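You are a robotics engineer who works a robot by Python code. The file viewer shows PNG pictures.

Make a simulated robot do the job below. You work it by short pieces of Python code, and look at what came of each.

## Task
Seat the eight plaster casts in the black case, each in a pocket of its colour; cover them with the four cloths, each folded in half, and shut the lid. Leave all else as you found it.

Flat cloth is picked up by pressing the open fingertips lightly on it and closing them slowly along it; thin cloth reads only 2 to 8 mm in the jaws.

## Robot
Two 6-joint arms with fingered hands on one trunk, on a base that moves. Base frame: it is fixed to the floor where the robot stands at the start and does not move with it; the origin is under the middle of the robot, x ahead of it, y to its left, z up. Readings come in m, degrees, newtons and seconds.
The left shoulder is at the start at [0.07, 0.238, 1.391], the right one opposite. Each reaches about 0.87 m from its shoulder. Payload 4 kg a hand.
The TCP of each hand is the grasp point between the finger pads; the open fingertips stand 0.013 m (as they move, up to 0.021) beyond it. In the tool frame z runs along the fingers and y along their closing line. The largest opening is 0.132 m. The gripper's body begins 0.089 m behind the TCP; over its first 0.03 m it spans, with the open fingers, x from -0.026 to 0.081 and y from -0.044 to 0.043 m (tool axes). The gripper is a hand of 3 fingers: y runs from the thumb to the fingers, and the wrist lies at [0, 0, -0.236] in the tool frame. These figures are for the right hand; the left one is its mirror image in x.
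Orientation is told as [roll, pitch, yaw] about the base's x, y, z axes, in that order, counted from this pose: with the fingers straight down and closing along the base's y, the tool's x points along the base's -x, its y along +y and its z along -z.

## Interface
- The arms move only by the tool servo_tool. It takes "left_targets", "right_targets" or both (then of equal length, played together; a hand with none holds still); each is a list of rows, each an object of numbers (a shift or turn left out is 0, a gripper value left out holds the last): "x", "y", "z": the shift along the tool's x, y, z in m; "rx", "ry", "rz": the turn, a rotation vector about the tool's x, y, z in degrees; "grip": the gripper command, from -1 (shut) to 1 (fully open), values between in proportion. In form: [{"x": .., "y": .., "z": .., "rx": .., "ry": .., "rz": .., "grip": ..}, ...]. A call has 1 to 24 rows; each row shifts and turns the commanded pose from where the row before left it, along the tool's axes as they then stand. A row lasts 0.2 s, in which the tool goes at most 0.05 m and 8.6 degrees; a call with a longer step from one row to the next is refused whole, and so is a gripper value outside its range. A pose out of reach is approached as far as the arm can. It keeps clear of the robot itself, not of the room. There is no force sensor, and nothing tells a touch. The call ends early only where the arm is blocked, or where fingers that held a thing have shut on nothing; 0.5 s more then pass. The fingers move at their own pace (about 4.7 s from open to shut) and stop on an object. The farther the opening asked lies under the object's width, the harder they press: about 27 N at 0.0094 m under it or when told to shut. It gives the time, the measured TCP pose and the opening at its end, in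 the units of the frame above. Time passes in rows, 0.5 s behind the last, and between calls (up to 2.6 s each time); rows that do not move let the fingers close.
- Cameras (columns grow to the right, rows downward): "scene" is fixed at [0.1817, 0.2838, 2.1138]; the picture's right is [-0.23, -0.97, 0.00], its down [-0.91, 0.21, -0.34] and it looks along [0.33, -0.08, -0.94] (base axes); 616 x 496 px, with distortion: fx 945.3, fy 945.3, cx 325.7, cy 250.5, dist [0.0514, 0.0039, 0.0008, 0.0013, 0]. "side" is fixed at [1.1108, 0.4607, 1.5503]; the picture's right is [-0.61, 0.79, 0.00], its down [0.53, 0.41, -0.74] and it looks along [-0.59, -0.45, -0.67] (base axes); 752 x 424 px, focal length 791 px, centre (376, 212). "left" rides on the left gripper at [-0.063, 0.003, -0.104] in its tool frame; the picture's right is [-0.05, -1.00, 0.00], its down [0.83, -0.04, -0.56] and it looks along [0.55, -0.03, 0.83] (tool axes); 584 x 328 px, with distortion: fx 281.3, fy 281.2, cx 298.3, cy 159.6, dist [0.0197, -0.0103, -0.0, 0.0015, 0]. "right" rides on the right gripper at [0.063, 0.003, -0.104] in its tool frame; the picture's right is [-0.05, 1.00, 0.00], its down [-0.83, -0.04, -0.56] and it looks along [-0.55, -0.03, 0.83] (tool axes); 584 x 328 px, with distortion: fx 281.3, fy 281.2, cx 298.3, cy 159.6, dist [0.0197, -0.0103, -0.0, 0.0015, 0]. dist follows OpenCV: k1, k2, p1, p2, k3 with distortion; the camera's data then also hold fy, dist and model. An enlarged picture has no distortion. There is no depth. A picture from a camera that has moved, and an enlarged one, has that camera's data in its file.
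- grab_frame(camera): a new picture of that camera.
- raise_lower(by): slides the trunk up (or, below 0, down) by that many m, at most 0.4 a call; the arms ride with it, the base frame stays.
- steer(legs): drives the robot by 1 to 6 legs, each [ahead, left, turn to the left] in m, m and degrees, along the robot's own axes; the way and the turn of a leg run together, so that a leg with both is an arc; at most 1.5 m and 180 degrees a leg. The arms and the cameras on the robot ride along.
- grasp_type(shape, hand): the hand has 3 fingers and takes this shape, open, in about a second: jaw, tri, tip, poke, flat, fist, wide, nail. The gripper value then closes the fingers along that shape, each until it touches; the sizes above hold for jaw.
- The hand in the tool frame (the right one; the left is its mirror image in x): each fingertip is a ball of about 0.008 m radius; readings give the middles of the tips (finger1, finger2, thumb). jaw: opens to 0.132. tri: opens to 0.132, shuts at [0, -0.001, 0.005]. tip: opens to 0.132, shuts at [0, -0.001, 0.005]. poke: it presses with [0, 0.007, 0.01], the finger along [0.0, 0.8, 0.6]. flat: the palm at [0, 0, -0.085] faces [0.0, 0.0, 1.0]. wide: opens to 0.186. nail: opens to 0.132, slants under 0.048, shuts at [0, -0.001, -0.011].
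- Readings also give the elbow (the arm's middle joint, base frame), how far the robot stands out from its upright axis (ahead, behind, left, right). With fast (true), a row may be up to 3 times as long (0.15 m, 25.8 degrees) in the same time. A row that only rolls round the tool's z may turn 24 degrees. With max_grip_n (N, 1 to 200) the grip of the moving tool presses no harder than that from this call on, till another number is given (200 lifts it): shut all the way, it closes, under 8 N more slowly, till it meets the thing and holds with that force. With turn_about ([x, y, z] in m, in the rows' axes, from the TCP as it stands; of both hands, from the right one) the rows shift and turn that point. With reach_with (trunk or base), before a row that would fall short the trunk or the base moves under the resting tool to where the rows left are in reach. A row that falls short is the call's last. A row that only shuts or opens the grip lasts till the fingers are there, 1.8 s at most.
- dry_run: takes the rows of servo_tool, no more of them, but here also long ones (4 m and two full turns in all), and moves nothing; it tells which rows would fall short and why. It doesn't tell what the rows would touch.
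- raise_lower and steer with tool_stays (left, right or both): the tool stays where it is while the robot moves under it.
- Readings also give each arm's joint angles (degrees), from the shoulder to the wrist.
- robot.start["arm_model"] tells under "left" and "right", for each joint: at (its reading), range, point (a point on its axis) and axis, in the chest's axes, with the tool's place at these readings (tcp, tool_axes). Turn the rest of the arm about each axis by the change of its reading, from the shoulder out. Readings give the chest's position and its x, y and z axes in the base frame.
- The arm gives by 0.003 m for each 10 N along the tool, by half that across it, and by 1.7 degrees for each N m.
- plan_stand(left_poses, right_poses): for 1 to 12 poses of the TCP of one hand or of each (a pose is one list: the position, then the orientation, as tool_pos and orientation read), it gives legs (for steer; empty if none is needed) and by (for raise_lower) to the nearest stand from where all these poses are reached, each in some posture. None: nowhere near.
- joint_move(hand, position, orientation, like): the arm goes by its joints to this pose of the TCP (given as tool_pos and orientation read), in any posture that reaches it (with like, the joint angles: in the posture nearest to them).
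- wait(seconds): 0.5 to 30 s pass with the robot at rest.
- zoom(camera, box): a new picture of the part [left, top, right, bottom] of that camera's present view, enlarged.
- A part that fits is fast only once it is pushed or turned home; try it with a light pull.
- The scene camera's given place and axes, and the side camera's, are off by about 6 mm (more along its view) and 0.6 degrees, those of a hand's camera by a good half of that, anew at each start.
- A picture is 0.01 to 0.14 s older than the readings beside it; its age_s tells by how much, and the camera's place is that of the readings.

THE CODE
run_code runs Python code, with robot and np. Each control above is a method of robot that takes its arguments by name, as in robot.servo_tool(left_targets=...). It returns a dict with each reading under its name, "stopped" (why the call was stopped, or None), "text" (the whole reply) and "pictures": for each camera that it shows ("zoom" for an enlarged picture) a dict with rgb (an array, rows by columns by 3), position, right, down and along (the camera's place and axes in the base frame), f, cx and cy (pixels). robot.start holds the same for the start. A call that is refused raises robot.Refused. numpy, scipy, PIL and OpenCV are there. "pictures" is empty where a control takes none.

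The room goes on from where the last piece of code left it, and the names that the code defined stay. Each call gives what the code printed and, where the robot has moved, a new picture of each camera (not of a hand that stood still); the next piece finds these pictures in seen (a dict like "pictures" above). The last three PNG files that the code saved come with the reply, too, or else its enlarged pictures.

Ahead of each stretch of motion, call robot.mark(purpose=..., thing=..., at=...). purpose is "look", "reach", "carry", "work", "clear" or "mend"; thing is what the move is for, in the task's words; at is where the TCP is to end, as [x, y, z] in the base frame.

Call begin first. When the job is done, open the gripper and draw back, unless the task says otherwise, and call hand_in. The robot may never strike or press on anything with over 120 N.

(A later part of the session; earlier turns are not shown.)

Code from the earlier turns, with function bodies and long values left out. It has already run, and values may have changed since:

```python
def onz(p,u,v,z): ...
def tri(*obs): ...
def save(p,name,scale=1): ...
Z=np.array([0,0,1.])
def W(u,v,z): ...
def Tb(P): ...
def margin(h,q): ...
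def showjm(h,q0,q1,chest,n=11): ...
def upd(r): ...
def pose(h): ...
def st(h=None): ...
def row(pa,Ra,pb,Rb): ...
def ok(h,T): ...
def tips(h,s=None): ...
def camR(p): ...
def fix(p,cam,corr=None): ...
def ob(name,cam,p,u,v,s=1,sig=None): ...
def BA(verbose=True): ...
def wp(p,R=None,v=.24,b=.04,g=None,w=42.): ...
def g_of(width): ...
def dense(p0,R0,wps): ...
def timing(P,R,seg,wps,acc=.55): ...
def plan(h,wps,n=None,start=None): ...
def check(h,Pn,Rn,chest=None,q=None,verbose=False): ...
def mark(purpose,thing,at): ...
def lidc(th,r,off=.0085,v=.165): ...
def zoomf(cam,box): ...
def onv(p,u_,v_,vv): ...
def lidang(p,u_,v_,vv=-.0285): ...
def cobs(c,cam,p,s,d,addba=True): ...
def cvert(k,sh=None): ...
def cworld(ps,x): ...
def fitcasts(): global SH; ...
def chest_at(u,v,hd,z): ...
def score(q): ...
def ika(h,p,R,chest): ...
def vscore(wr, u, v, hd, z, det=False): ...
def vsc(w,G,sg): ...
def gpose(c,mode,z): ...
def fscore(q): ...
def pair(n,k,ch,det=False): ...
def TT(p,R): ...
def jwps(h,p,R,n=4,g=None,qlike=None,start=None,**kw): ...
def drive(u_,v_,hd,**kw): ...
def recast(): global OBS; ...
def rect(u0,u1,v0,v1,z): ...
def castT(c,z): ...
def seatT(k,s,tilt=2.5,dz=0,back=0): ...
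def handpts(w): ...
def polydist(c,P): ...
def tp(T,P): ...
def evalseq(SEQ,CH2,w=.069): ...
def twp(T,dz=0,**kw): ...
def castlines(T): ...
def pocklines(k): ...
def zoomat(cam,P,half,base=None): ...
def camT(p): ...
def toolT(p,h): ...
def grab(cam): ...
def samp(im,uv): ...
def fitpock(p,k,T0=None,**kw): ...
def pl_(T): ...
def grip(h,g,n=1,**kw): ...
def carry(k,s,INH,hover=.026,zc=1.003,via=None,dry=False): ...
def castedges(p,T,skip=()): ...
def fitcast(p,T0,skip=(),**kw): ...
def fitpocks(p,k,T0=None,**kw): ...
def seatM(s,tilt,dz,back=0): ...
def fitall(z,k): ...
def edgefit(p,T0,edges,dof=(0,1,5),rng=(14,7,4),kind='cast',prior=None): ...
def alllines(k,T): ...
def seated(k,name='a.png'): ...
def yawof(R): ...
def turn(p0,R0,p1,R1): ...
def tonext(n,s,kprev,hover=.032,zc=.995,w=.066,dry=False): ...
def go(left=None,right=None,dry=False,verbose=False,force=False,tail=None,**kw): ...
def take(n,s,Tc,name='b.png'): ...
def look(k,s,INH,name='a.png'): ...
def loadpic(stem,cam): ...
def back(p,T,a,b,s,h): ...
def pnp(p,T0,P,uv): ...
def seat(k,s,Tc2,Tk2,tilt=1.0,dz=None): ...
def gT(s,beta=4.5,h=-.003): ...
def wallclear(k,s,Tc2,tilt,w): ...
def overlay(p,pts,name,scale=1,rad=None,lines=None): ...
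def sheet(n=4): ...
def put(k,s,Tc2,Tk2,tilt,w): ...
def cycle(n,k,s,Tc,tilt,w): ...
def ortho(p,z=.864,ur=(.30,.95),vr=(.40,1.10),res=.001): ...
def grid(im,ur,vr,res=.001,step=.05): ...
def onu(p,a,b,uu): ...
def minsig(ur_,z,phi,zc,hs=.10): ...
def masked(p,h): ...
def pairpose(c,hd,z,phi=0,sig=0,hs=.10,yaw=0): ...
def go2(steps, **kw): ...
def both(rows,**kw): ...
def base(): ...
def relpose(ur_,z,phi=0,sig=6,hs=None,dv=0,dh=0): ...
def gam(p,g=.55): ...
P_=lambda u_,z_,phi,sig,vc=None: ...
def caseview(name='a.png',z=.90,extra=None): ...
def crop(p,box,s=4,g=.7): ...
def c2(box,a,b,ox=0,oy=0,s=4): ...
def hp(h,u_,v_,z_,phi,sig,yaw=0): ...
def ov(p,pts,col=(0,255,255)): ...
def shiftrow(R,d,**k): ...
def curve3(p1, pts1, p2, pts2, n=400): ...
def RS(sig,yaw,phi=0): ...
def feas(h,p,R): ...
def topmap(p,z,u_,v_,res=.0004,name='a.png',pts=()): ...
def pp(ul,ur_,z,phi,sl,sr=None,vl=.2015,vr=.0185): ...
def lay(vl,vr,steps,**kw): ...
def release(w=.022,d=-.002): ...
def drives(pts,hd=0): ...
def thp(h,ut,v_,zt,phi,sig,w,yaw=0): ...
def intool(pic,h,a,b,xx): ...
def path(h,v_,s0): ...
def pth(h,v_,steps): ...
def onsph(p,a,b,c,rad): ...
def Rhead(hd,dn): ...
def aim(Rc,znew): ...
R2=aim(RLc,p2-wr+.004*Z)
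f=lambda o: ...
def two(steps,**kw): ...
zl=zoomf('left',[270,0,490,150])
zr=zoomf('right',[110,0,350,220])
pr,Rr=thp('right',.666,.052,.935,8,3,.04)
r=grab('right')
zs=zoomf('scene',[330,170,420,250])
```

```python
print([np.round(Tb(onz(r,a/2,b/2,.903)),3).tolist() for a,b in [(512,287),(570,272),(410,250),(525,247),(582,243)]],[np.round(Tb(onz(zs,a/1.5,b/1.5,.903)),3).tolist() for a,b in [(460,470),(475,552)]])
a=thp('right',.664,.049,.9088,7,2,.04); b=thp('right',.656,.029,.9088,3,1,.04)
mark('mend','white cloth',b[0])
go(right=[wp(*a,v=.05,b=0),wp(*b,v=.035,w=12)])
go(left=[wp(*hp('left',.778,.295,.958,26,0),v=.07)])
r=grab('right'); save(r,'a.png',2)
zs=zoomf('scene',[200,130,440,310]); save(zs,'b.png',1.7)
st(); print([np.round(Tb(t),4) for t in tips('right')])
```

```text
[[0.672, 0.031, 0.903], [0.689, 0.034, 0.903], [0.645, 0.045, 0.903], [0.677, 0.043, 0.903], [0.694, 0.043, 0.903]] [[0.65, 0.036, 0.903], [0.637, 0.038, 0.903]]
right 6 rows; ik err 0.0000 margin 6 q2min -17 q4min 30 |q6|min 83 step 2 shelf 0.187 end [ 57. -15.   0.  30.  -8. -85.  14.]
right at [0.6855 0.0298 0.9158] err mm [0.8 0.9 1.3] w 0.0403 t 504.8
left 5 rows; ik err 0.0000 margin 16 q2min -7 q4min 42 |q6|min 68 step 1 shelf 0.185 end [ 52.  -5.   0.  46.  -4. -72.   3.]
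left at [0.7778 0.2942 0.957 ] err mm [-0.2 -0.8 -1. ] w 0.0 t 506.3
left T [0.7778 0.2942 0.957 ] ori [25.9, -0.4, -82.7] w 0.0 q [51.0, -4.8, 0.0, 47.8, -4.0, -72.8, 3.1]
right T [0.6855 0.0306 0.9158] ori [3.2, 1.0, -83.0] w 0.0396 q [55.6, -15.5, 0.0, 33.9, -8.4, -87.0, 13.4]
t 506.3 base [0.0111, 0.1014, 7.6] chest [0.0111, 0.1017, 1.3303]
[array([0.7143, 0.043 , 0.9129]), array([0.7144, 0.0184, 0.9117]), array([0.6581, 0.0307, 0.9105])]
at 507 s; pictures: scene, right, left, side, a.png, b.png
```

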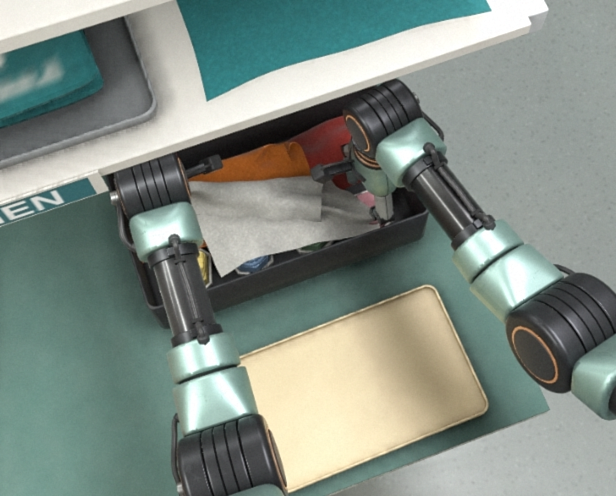

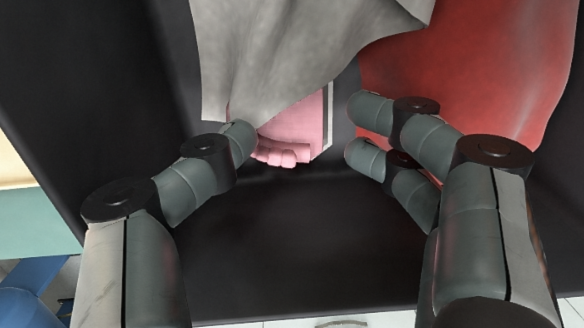

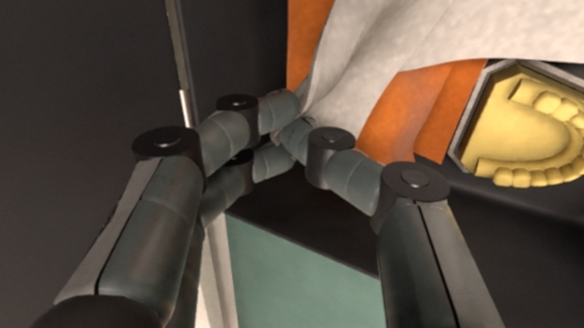

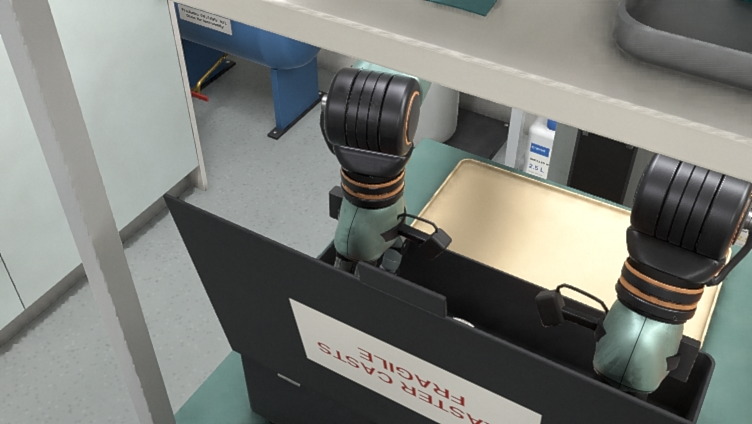

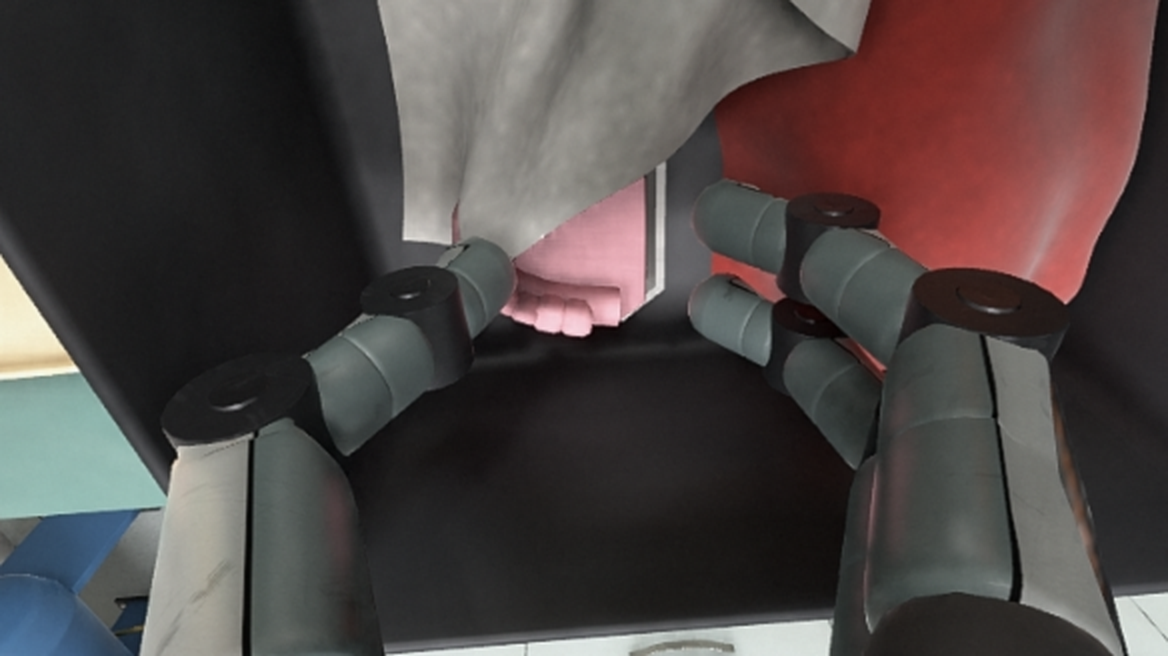

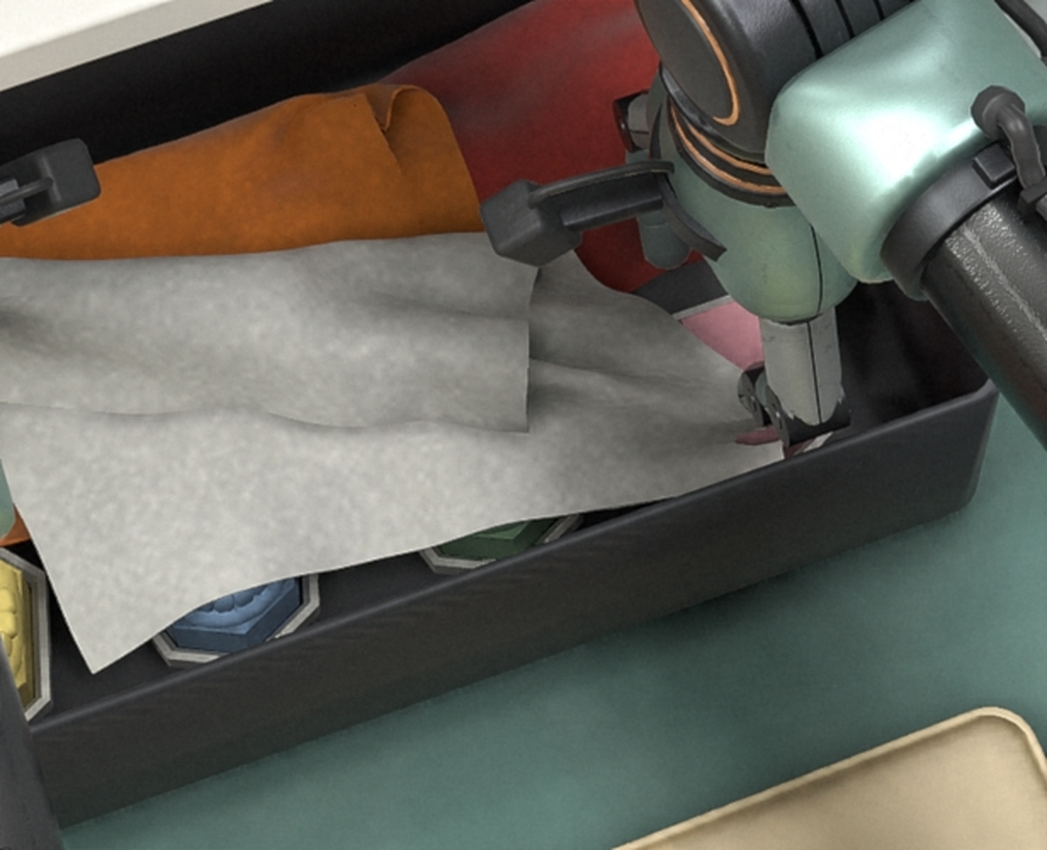

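```python
print([np.round(Tb(onz(r,a/2,b/2,.903)),3).tolist() for a,b in [(403,238),(515,255),(590,208),(665,160),(720,100)]])
print([np.round(Tb(onz(zs,a/1.7,b/1.7,.903)),3).tolist() for a,b in [(93,673),(240,588),(527,430),(250,410),(20,402),(783,455)]])
h0=thp('right',.662,.036,.919,6,2,.04,8)
a=thp('right',.671,.054,.9185,8,4,.04,18); a2=thp('right',.671,.054,.9075,8,4,.04,18); b=thp('right',.658,.021,.9075,4,1,.04,20)
print([np.round(Tb(b[0]+b[1]@np.array(x)),3) for x in ([.012,.029,.005],[-.012,.029,.005],[0,-.029,.004],[-.011,-.062,-.05],[.011,-.062,-.05])],feas('right',*a),feas('right',*b))
```

```text
[[0.64, 0.037, 0.903], [0.665, 0.031, 0.903], [0.684, 0.041, 0.903], [0.701, 0.051, 0.903], [0.713, 0.063, 0.903]]
[[0.648, 0.259, 0.903], [0.658, 0.208, 0.903], [0.675, 0.106, 0.903], [0.713, 0.185, 0.903], [0.742, 0.252, 0.903], [0.639, 0.033, 0.903]]
[array([0.708, 0.052, 0.911]), array([0.717, 0.03 , 0.911]), array([0.658, 0.021, 0.908]), array([ 0.627, -0.002,  0.959]), array([0.62 , 0.019, 0.959])] (True, array([ 56., -18.,   0.,  34.,  -8., -82.,  -3.])) (True, array([ 56., -16.,   0.,  33.,  -9., -85.,  -7.]))
at 507 s; pictures: scene, side
```

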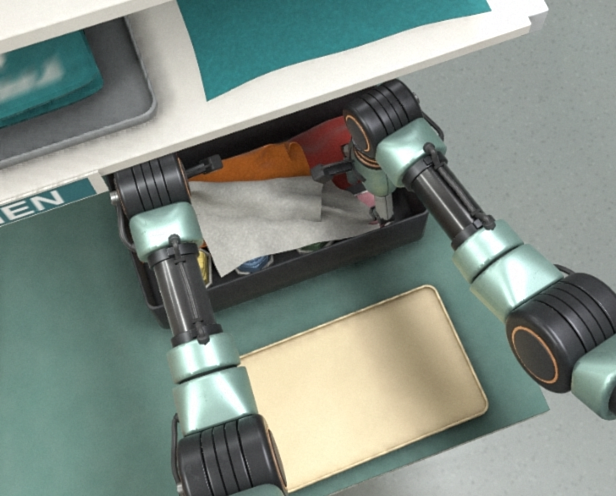

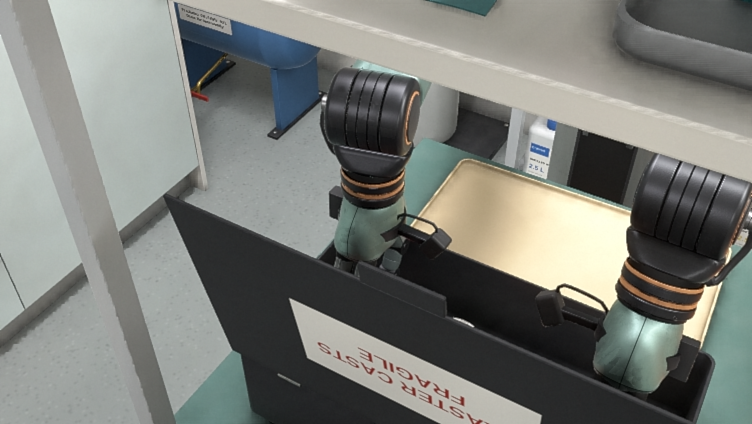

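```python
h0=thp('right',.660,.032,.920,5,2,.04,4)
a=thp('right',.671,.052,.920,8,5,.04,18); a2=thp('right',.671,.052,.9095,8,5,.04,18); b=thp('right',.658,.020,.9095,5,1,.04,20)
mark('mend','white cloth',b[0])
go(left=[wp(*hp('left',.775,.272,.955,26,1),v=.04)],right=[wp(*h0,v=.05,b=.002),wp(*a,v=.06,w=25,b=.003),wp(*a2,v=.04)])
go(left=[wp(*hp('left',.768,.238,.955,25,3),v=.04)],right=[wp(b[0]+(pose('right')[0][2]-a2[0][2])*Z,b[1],v=.04,w=12)])
r=grab('right'); save(r,'a.png',2)
zs=zoomf('scene',[200,130,440,310]); save(zs,'b.png',1.7)
st(); print([np.round(Tb(t),4) for t in tips('right')])
```

```text
left 6 rows; ik err 0.0000 margin 16 q2min -7 q4min 46 |q6|min 72 step 0 shelf 0.186 end [ 51.  -7.   0.  46.  -5. -72.   4.]
right 6 rows; ik err 0.0000 margin 6 q2min -17 q4min 33 |q6|min 81 step 4 shelf 0.193 end [ 56. -17.   0.  33.  -7. -81.  -4.]
left at [0.7746 0.2729 0.955 ] err mm [-0.4  0.9  0. ] w 0.0 t 508.3
right at [0.6969 0.0592 0.9185] err mm [-0.7 -1.3  0.2] w 0.0418 t 508.3
left 5 rows; ik err 0.0000 margin 14 q2min -9 q4min 46 |q6|min 72 step 1 shelf 0.186 end [ 51.  -9.   0.  46.  -5. -72.   5.]
right 5 rows; ik err 0.0000 margin 6 q2min -17 q4min 34 |q6|min 82 step 1 shelf 0.203 end [ 54. -16.   0.  36.  -9. -86.  -7.]
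left at [0.7682 0.238  0.9555] err mm [ 0.2 -0.   0.5] w 0.0 t 510.0
right at [0.6858 0.0296 0.9167] err mm [ 1.  -0.3  0.2] w 0.04 t 510.0
left T [0.7682 0.238  0.9555] ori [25.1, -2.5, -84.4] w 0.0 q [50.3, -9.5, 0.0, 48.4, -5.8, -73.7, 4.9]
right T [0.6858 0.0296 0.9167] ori [4.9, -0.7, -62.6] w 0.04 q [52.8, -15.8, 0.0, 39.1, -9.6, -87.7, -7.6]
t 510.0 base [0.0111, 0.1015, 7.6] chest [0.0111, 0.1015, 1.3303]
[array([0.7086, 0.0511, 0.9143]), array([0.7172, 0.0281, 0.9138]), array([0.6587, 0.0194, 0.9102])]
at 510 s; pictures: scene, right, left, side, a.png, b.png
```

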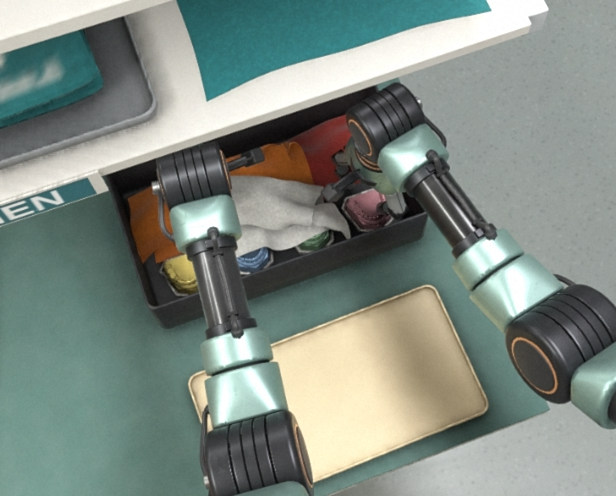

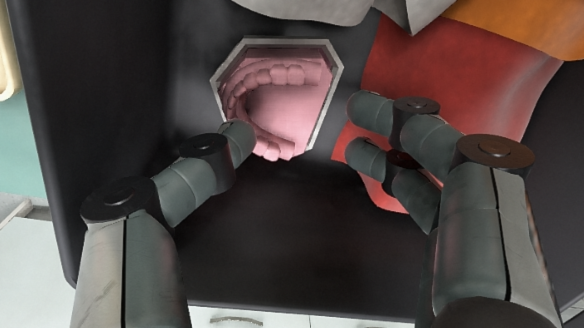

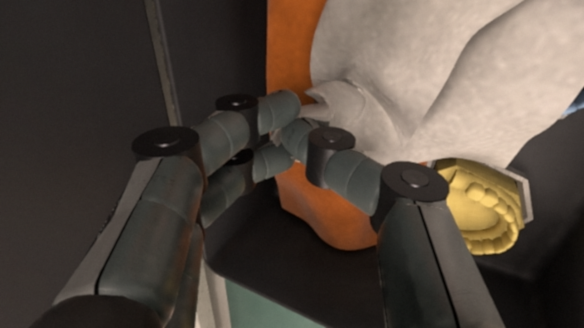

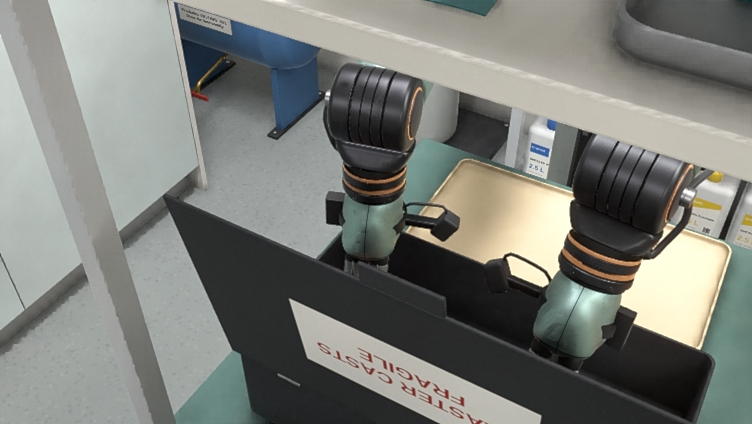

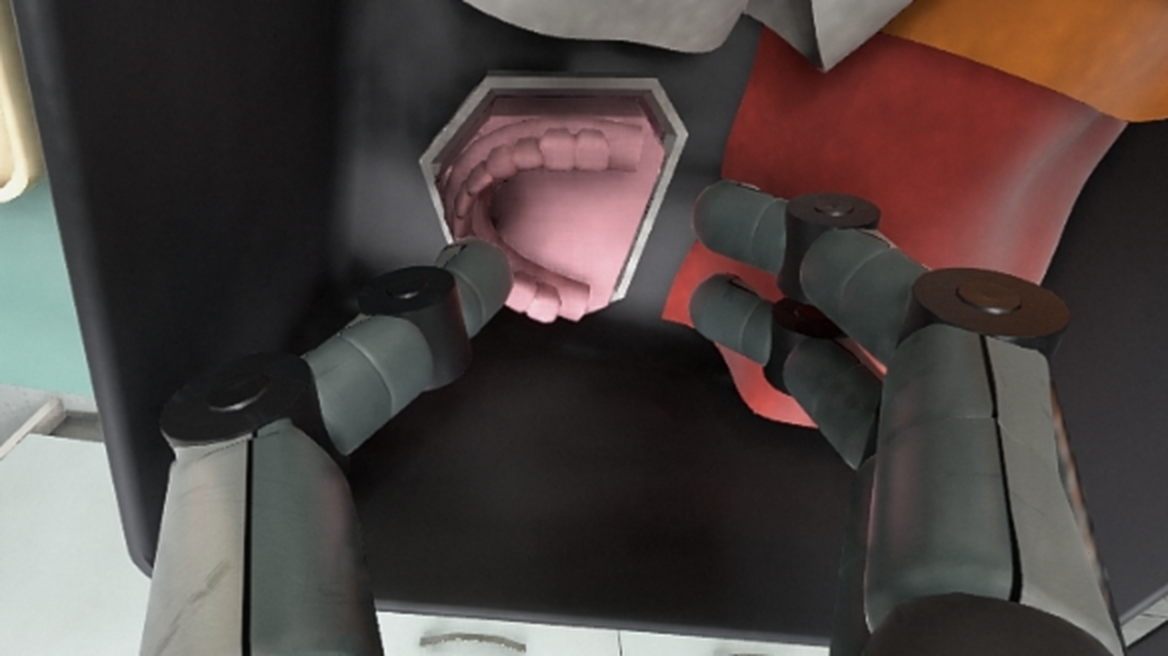

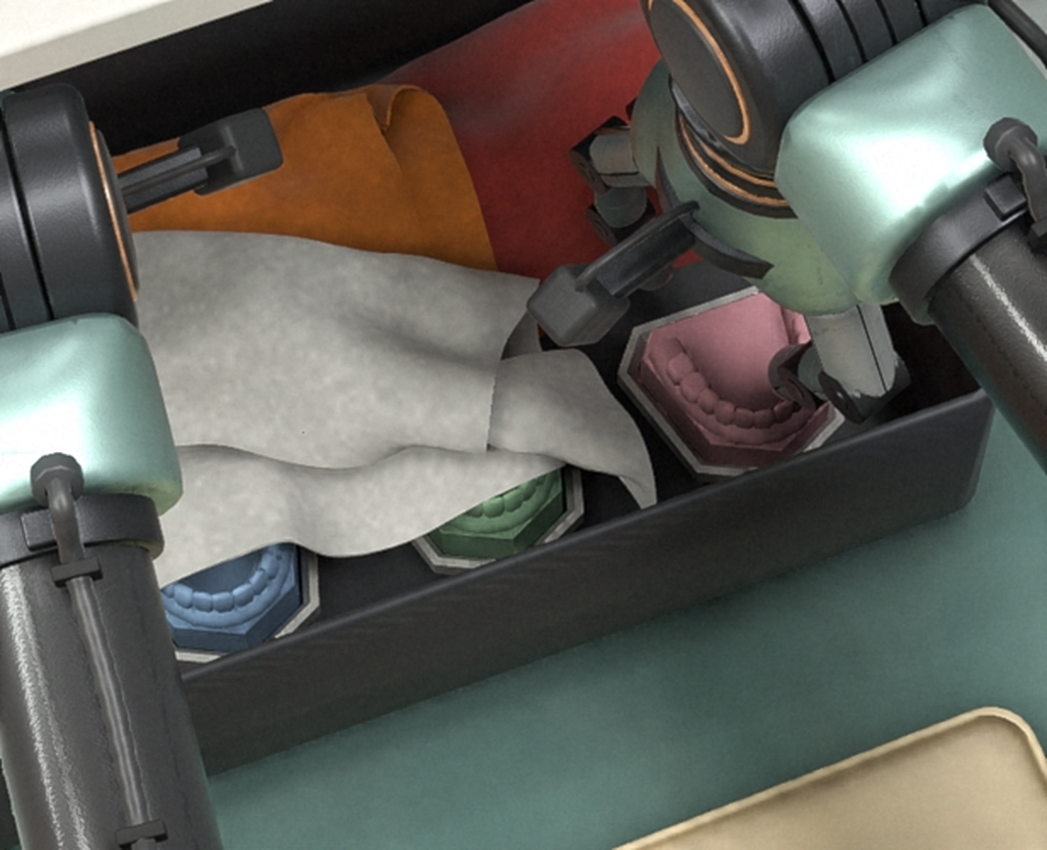

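```python
mark('mend','white cloth',W(.525,.16,1.175))
go(left=[wp(*hp('left',.755,.232,1.02,24,6),v=.13,b=.03),wp(*hp('left',.705,.22,1.075,26,12),v=.13)],
   right=[wp(*hp('right',.688,.03,.965,6,4,14),v=.12,b=.02),wp(*hp('right',.675,.0,1.03,10,28,-5),v=.13,g=g_of(.038))])
drive(-.164,.103,0)
bu=base()[0]+.164; print(base())
from scipy.spatial.transform import Rotation as Rot_
RHANG=R2.copy()
print(np.round(RHANG,2))
R=Rhead(53,20)
go(left=[wp(W(.515+bu,.165,1.175),RHANG,v=.09,w=25)],right=[wp(W(.462+bu,.04,1.045),R,v=.09,w=30)],dry=True)
```

```text
left 7 rows; ik err 0.0000 margin 13 q2min -10 q4min 49 |q6|min 76 step 7 shelf 0.072 end [ 44. -10.   0.  81.   3. -99.   3.]
right 7 rows; ik err 0.0000 margin 7 q2min -16 q4min 40 |q6|min 89 step 9 shelf 0.119 end [  46.   -3.    0.   70.   26. -103.   14.]
left at [0.7054 0.2198 1.0747] err mm [ 0.4 -0.2 -0.3] w 0.0 t 512.0
right at [ 0.6733 -0.0004  1.028 ] err mm [-1.7 -0.4 -2. ] w 0.0392 t 512.0
leg [-0.1877, 0.0044, -0.4] now [-0.1675  0.0996] 0.0 t 514.2
(np.float64(-0.16753997155359435), np.float64(0.09958357260020755), 0.0)
[[-0.57  0.72  0.41]
 [ 0.63  0.7  -0.35]
 [-0.53  0.06 -0.84]]
left 10 rows; ik err 0.0000 margin 7 q2min -11 q4min 78 |q6|min 100 step 5 shelf 0.173 end [  56.  -11.    0.   78.   15. -108.   52.]
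right 10 rows; ik err 0.0000 margin 13 q2min -3 q4min 72 |q6|min 67 step 5 shelf 0.202 end [ 17.  -0.   0.  96.  54. -67.  37.]
every row is in reach
left fingertips at the last pose, as now bent (base frame): [[0.501, 0.222, 1.176], [0.487, 0.239, 1.166], [0.487, 0.225, 1.172]]
right fingertips at the last pose, as now bent (base frame): [[0.478, 0.093, 1.054], [0.474, 0.085, 1.032], [0.428, 0.115, 1.043]]
at 514 s; pictures: scene, right, left, side
```

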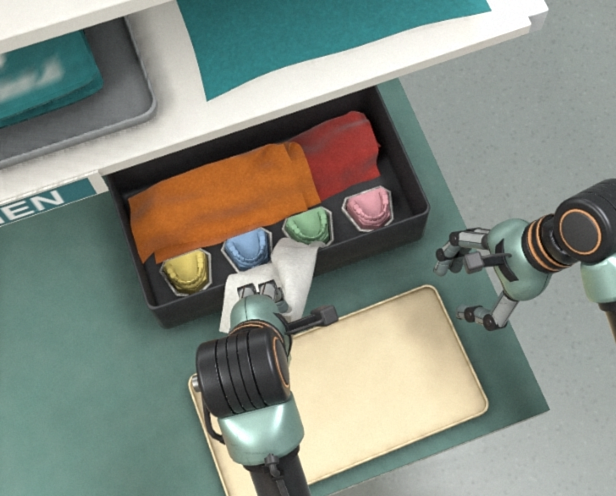

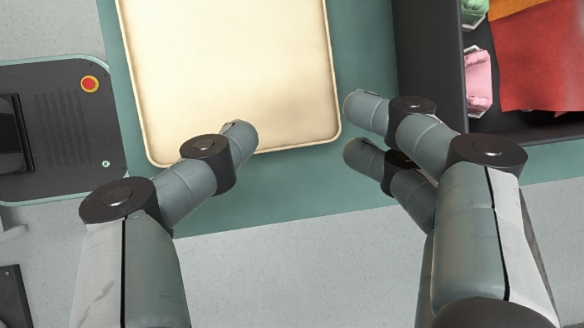

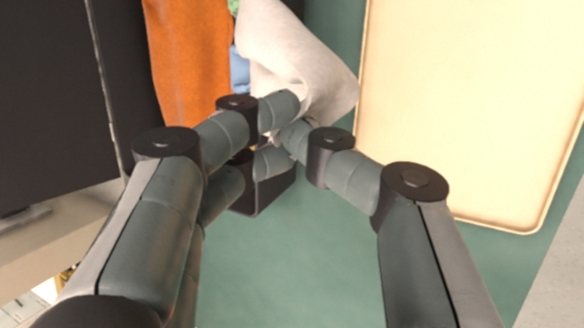

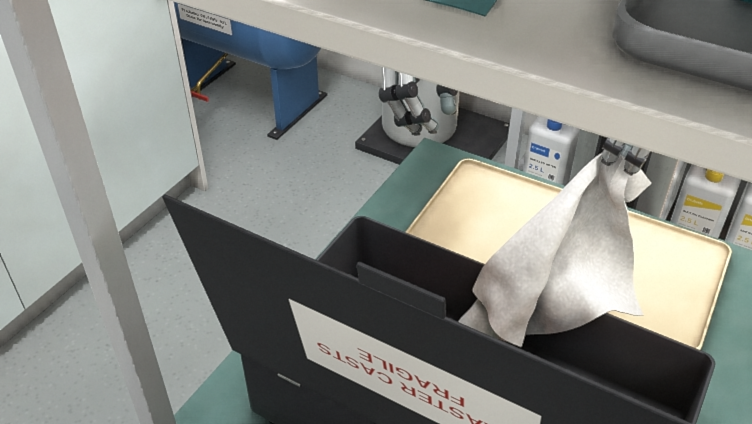

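```python
go(left=[wp(W(.515+bu,.165,1.175),RHANG,v=.09,w=25)],right=[wp(W(.462+bu,.04,1.045),R,v=.09,w=30)])
st()
```

```text
left 10 rows; ik err 0.0000 margin 7 q2min -11 q4min 78 |q6|min 100 step 5 shelf 0.173 end [  56.  -11.    0.   78.   15. -108.   52.]
right 10 rows; ik err 0.0000 margin 13 q2min -3 q4min 72 |q6|min 67 step 5 shelf 0.202 end [ 17.  -0.   0.  96.  54. -67.  37.]
left at [0.5117 0.1647 1.1742] err mm [ 0.2 -0.3 -0.8] w 0.0 t 517.1
right at [0.4591 0.0402 1.0451] err mm [0.6 0.2 0.1] w 0.0392 t 517.1
left T [0.5117 0.1647 1.1742] ori [3.9, -32.3, -47.9] w 0.0 q [55.1, -11.4, 0.0, 79.3, 14.5, -108.5, 51.7]
right T [0.4591 0.0402 1.0451] ori [-0.5, 69.9, -120.2] w 0.0392 q [16.3, 0.2, 0.0, 96.9, 54.7, -67.3, 37.3]
t 517.1 base [-0.1786, 0.0779, 7.2] chest [-0.1753, 0.0805, 1.3303]
at 517 s; pictures: scene, right, left, side
```

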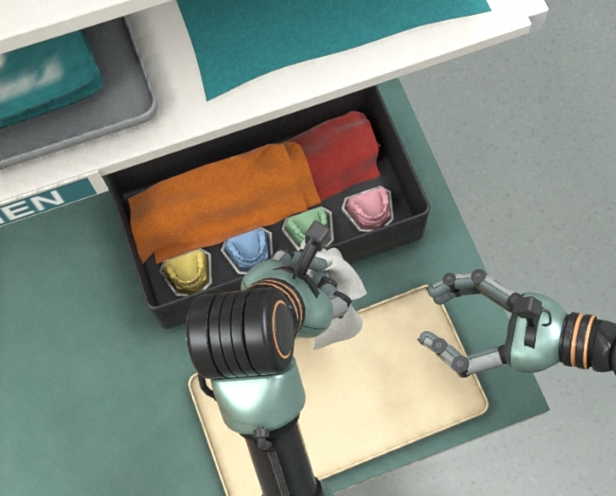

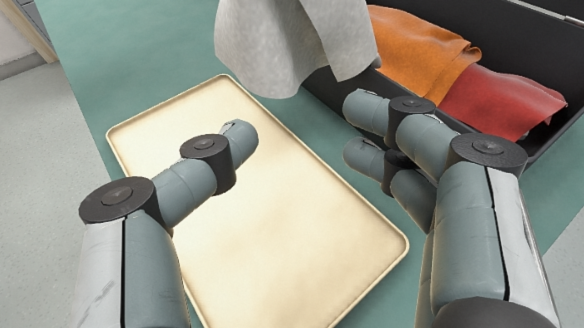

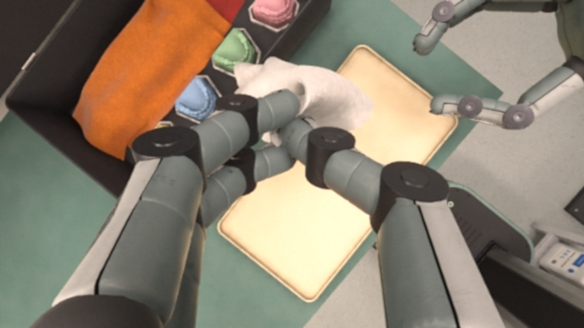

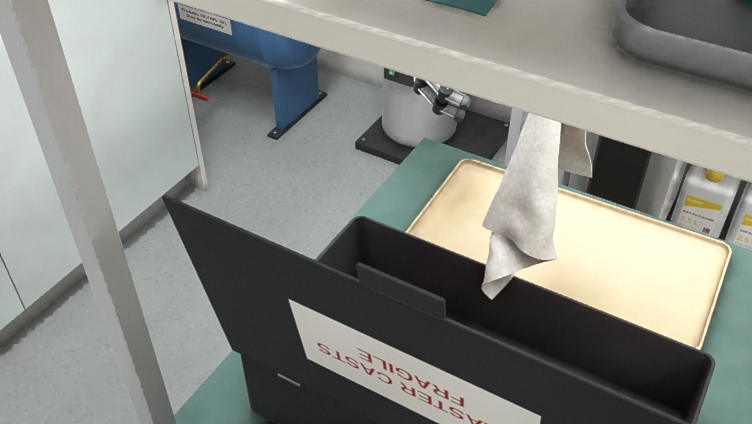

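```python
for i in range(3): zsd=zoomf('side',[400,90,660,265])
r=grab('right'); save(r,'a.png',2)
zl=zoomf('left',[270,20,470,180]); save(zl,'b.png',2)
zs=zoomf('scene',[300,260,430,390]); save(zs,'c.png',1.5)
```

```text
at 518 s; pictures: a.png, b.png, c.png
```

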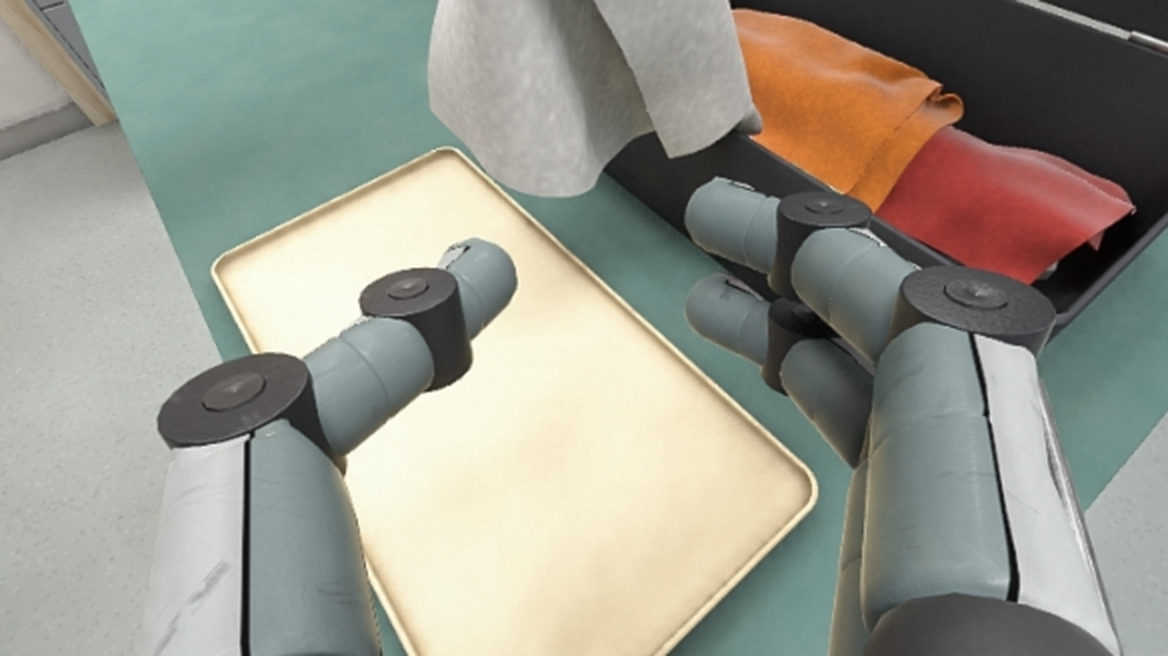

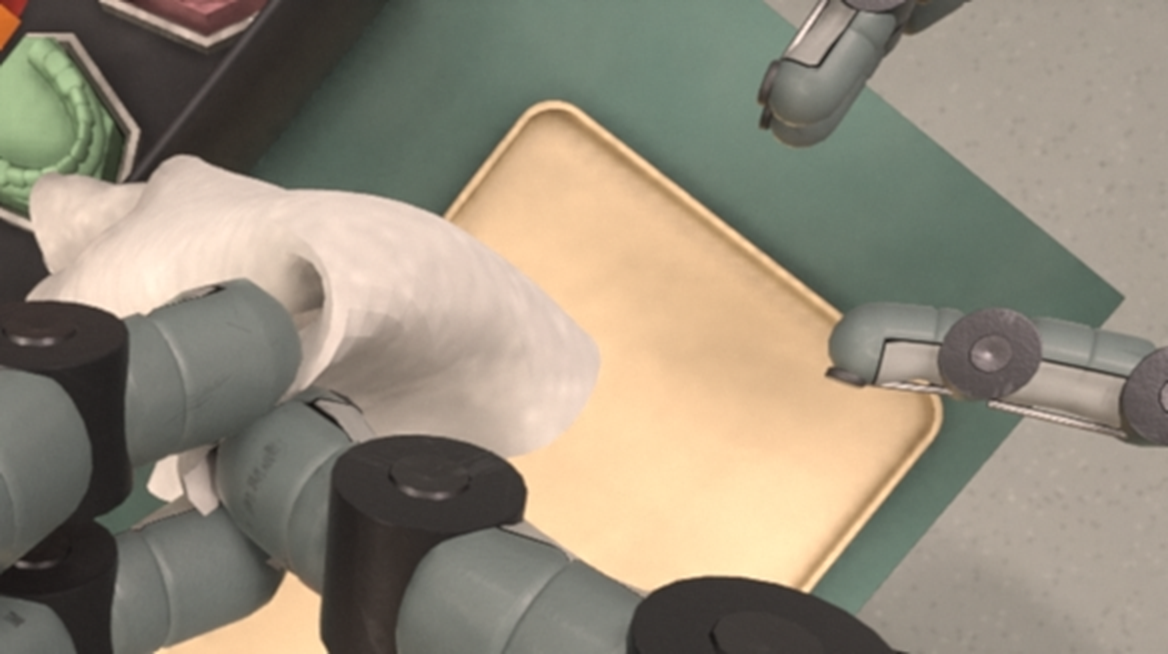

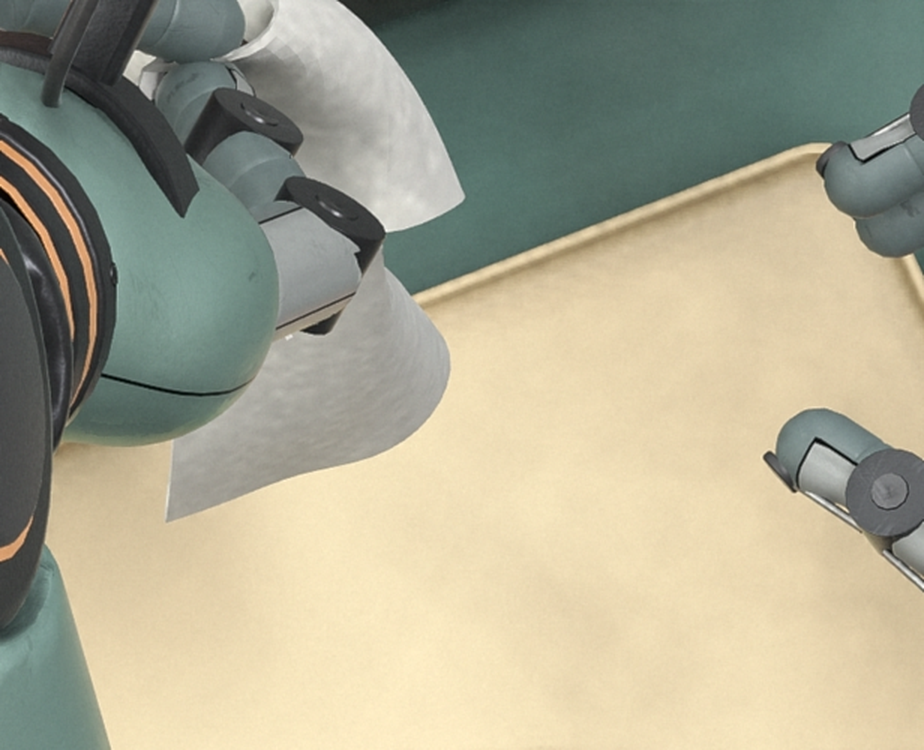

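```python
zr=zoomf('right',[250,0,410,100]); save(zr,'a.png',2)
zs=zoomf('scene',[300,230,400,320]); save(zs,'b.png',1.5)
zsd=zoomf('side',[430,100,650,310]); save(zsd,'c.png',1.5)
```

```text
at 518 s; pictures: a.png, b.png, c.png
```

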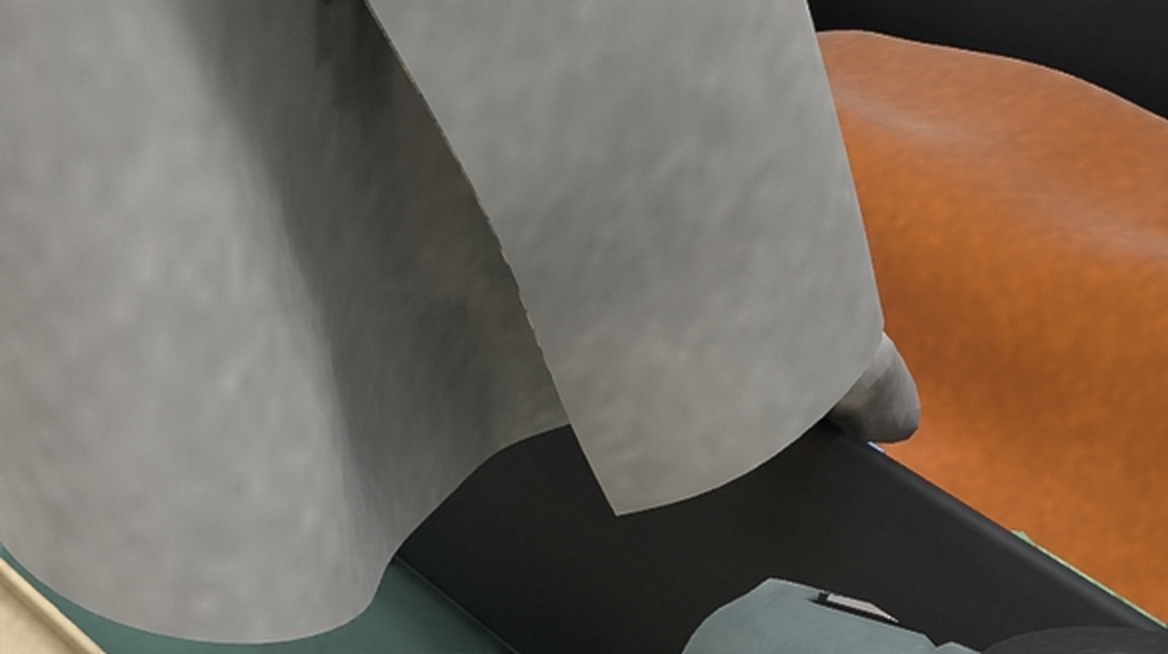

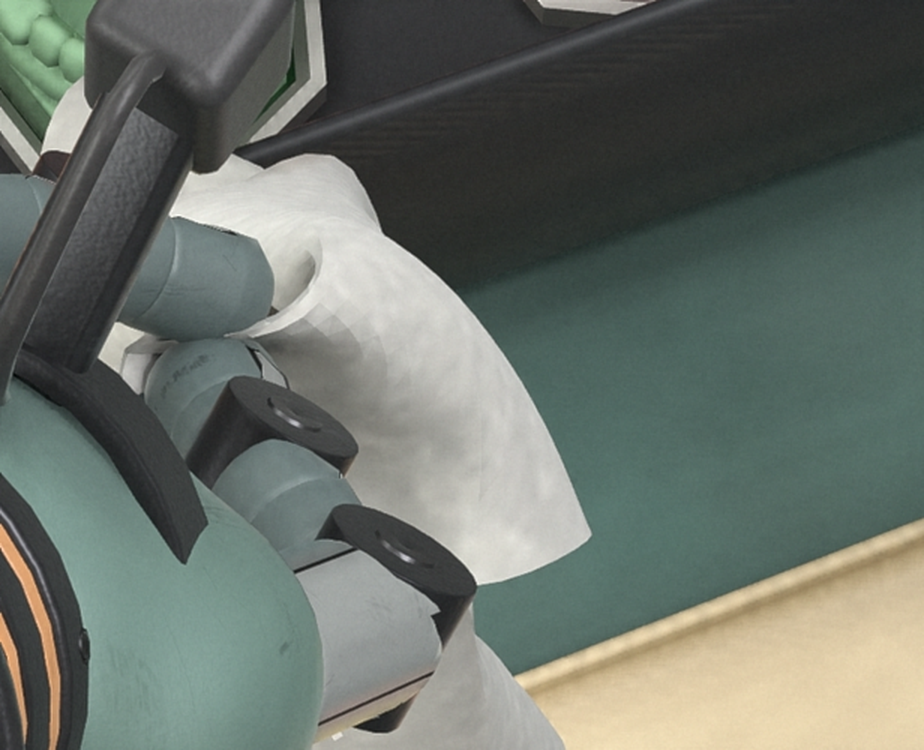

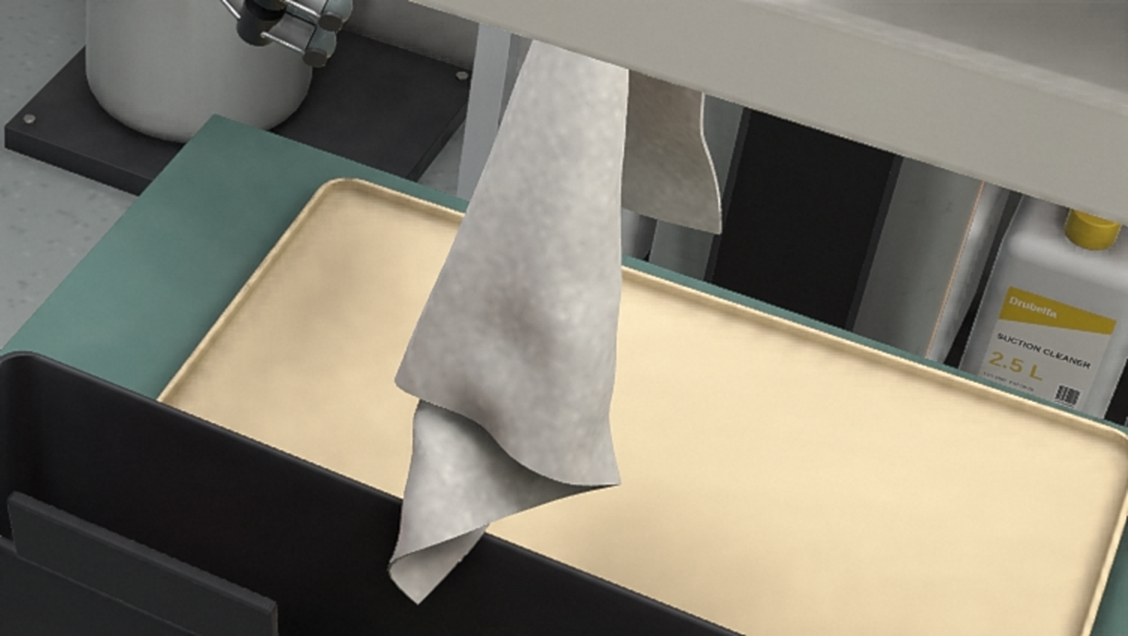

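```python
PL=pose('left')[0]
TRp=tri((zr,617/2,515/2),(zs,592/1.5,536/1.5))
print('TR',f(TRp),np.linalg.norm(TRp[0]-PL))
print('hem',curve3(zs,np.array([(592,536),(560,556),(520,574),(478,586)])/1.5,zr,np.array([(617,515),(570,422),(535,330),(500,240),(440,125),(365,0)])/2))
print('edge',curve3(zr,np.array([(617,515),(700,497),(770,462),(830,410),(868,365),(884,325)])/2,zs,np.array([(592,536),(560,460),(520,380),(470,305),(420,260),(380,232),(355,175),(330,155)])/1.5))
print('fold',f(tri((zr,884/2,325/2),(zsd,396/1.5,382/1.5))))
print('C',f(tri((zsd,720/1.5,233/1.5),(r,428/2,85/2))))
for a,b in [(250,642),(380,590),(480,465),(570,425)]: print(onsph(zr,a/2,b/2,PL,.195)[1])
```

```text
TR (array([0.531, 0.099, 1.003]), [0.0037, 0.0037]) 0.1842180688637211
hem [[0.5106 0.1095 1.0633 0.0004]
 [0.5119 0.1135 1.0602 0.0021]
 [0.5135 0.1186 1.0579 0.0036]
 [0.516  0.1237 1.0545 0.0048]]
edge [[0.5368 0.1008 1.0005 0.    ]
 [0.5505 0.1008 0.996  0.    ]
 [0.5641 0.1023 0.9935 0.    ]
 [0.5804 0.1075 0.9906 0.    ]
 [0.5919 0.1116 0.99   0.    ]
 [0.5946 0.1122 0.9945 0.    ]]
fold (array([0.595, 0.113, 0.994]), [0.0003, 0.0003])
C (array([0.484, 0.188, 1.012]), [0.0024, 0.0024])
[0.502, 0.129, 0.983]
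[0.519, 0.125, 0.983]
[0.545, 0.136, 0.984]
[0.556, 0.131, 0.987]
at 518 s; pictures: none, as the robot has not moved
```

```python
PG=W(.558,.103,1.028)
for hd in (25,30,35,40,45):
    Rr=Rhead(hd,15); print(hd,[feas('right',PG+d*Rr[:,2],Rr) for d in (-.065,0)])
```

```text
25 [(False, array([ 10., -22.,   0.,  97.,  20., -42.,  48.])), (False, array([ 21., -21.,   0.,  79.,  20., -33.,  49.]))]
30 [(False, array([ 12., -17.,   0.,  96.,  28., -45.,  45.])), (False, array([ 22., -18.,   0.,  78.,  29., -36.,  43.]))]
35 [(False, array([ 15., -13.,   0.,  93.,  36., -48.,  42.])), (False, array([ 24., -15.,   0.,  76.,  37., -40.,  38.]))]
40 [(True, array([ 17.,  -9.,   0.,  90.,  44., -51.,  38.])), (False, array([ 26., -12.,   0.,  73.,  45., -44.,  33.]))]
45 [(True, array([ 20.,  -5.,   0.,  87.,  51., -55.,  34.])), (True, array([ 29., -10.,   0.,  70.,  51., -48.,  28.]))]
at 518 s; pictures: scene, side
```

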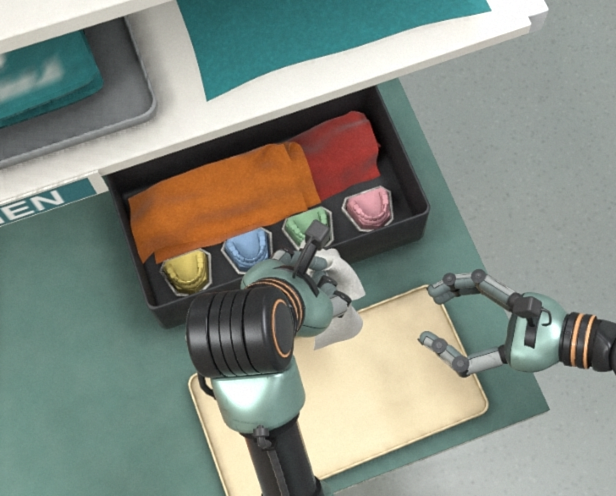

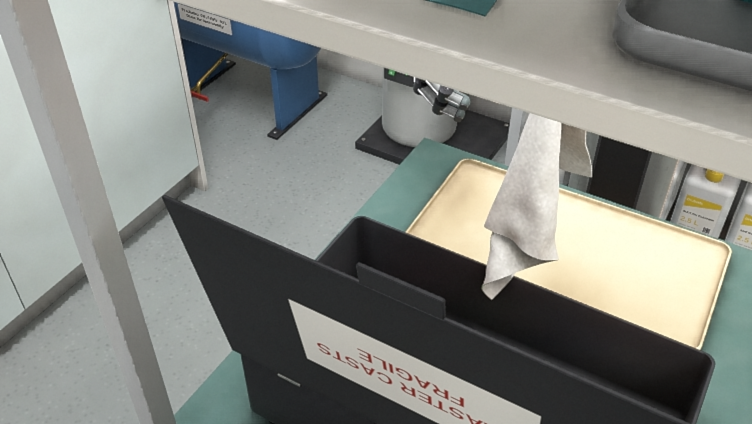

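```python
R=Rhead(45,15)
mark('mend','white cloth',PG)
go(right=[wp(W(.508,.066,1.03),R,v=.08,w=20)])
r=grab('right'); save(r,'a.png',2)
zs=zoomf('scene',[300,230,430,350]); save(zs,'b.png',1.5)
zl=zoomf('left',[270,20,470,180]); save(zl,'c.png',2)
```

```text
right 4 rows; ik err 0.0000 margin 17 q2min -6 q4min 86 |q6|min 53 step 4 shelf 0.359 end [ 19.  -6.   0.  86.  51. -53.  32.]
right at [0.5084 0.0667 1.0297] err mm [ 0.4  0.7 -0.3] w 0.0392 t 519.1
at 519 s; pictures: scene, right, side, a.png, b.png, c.png
```

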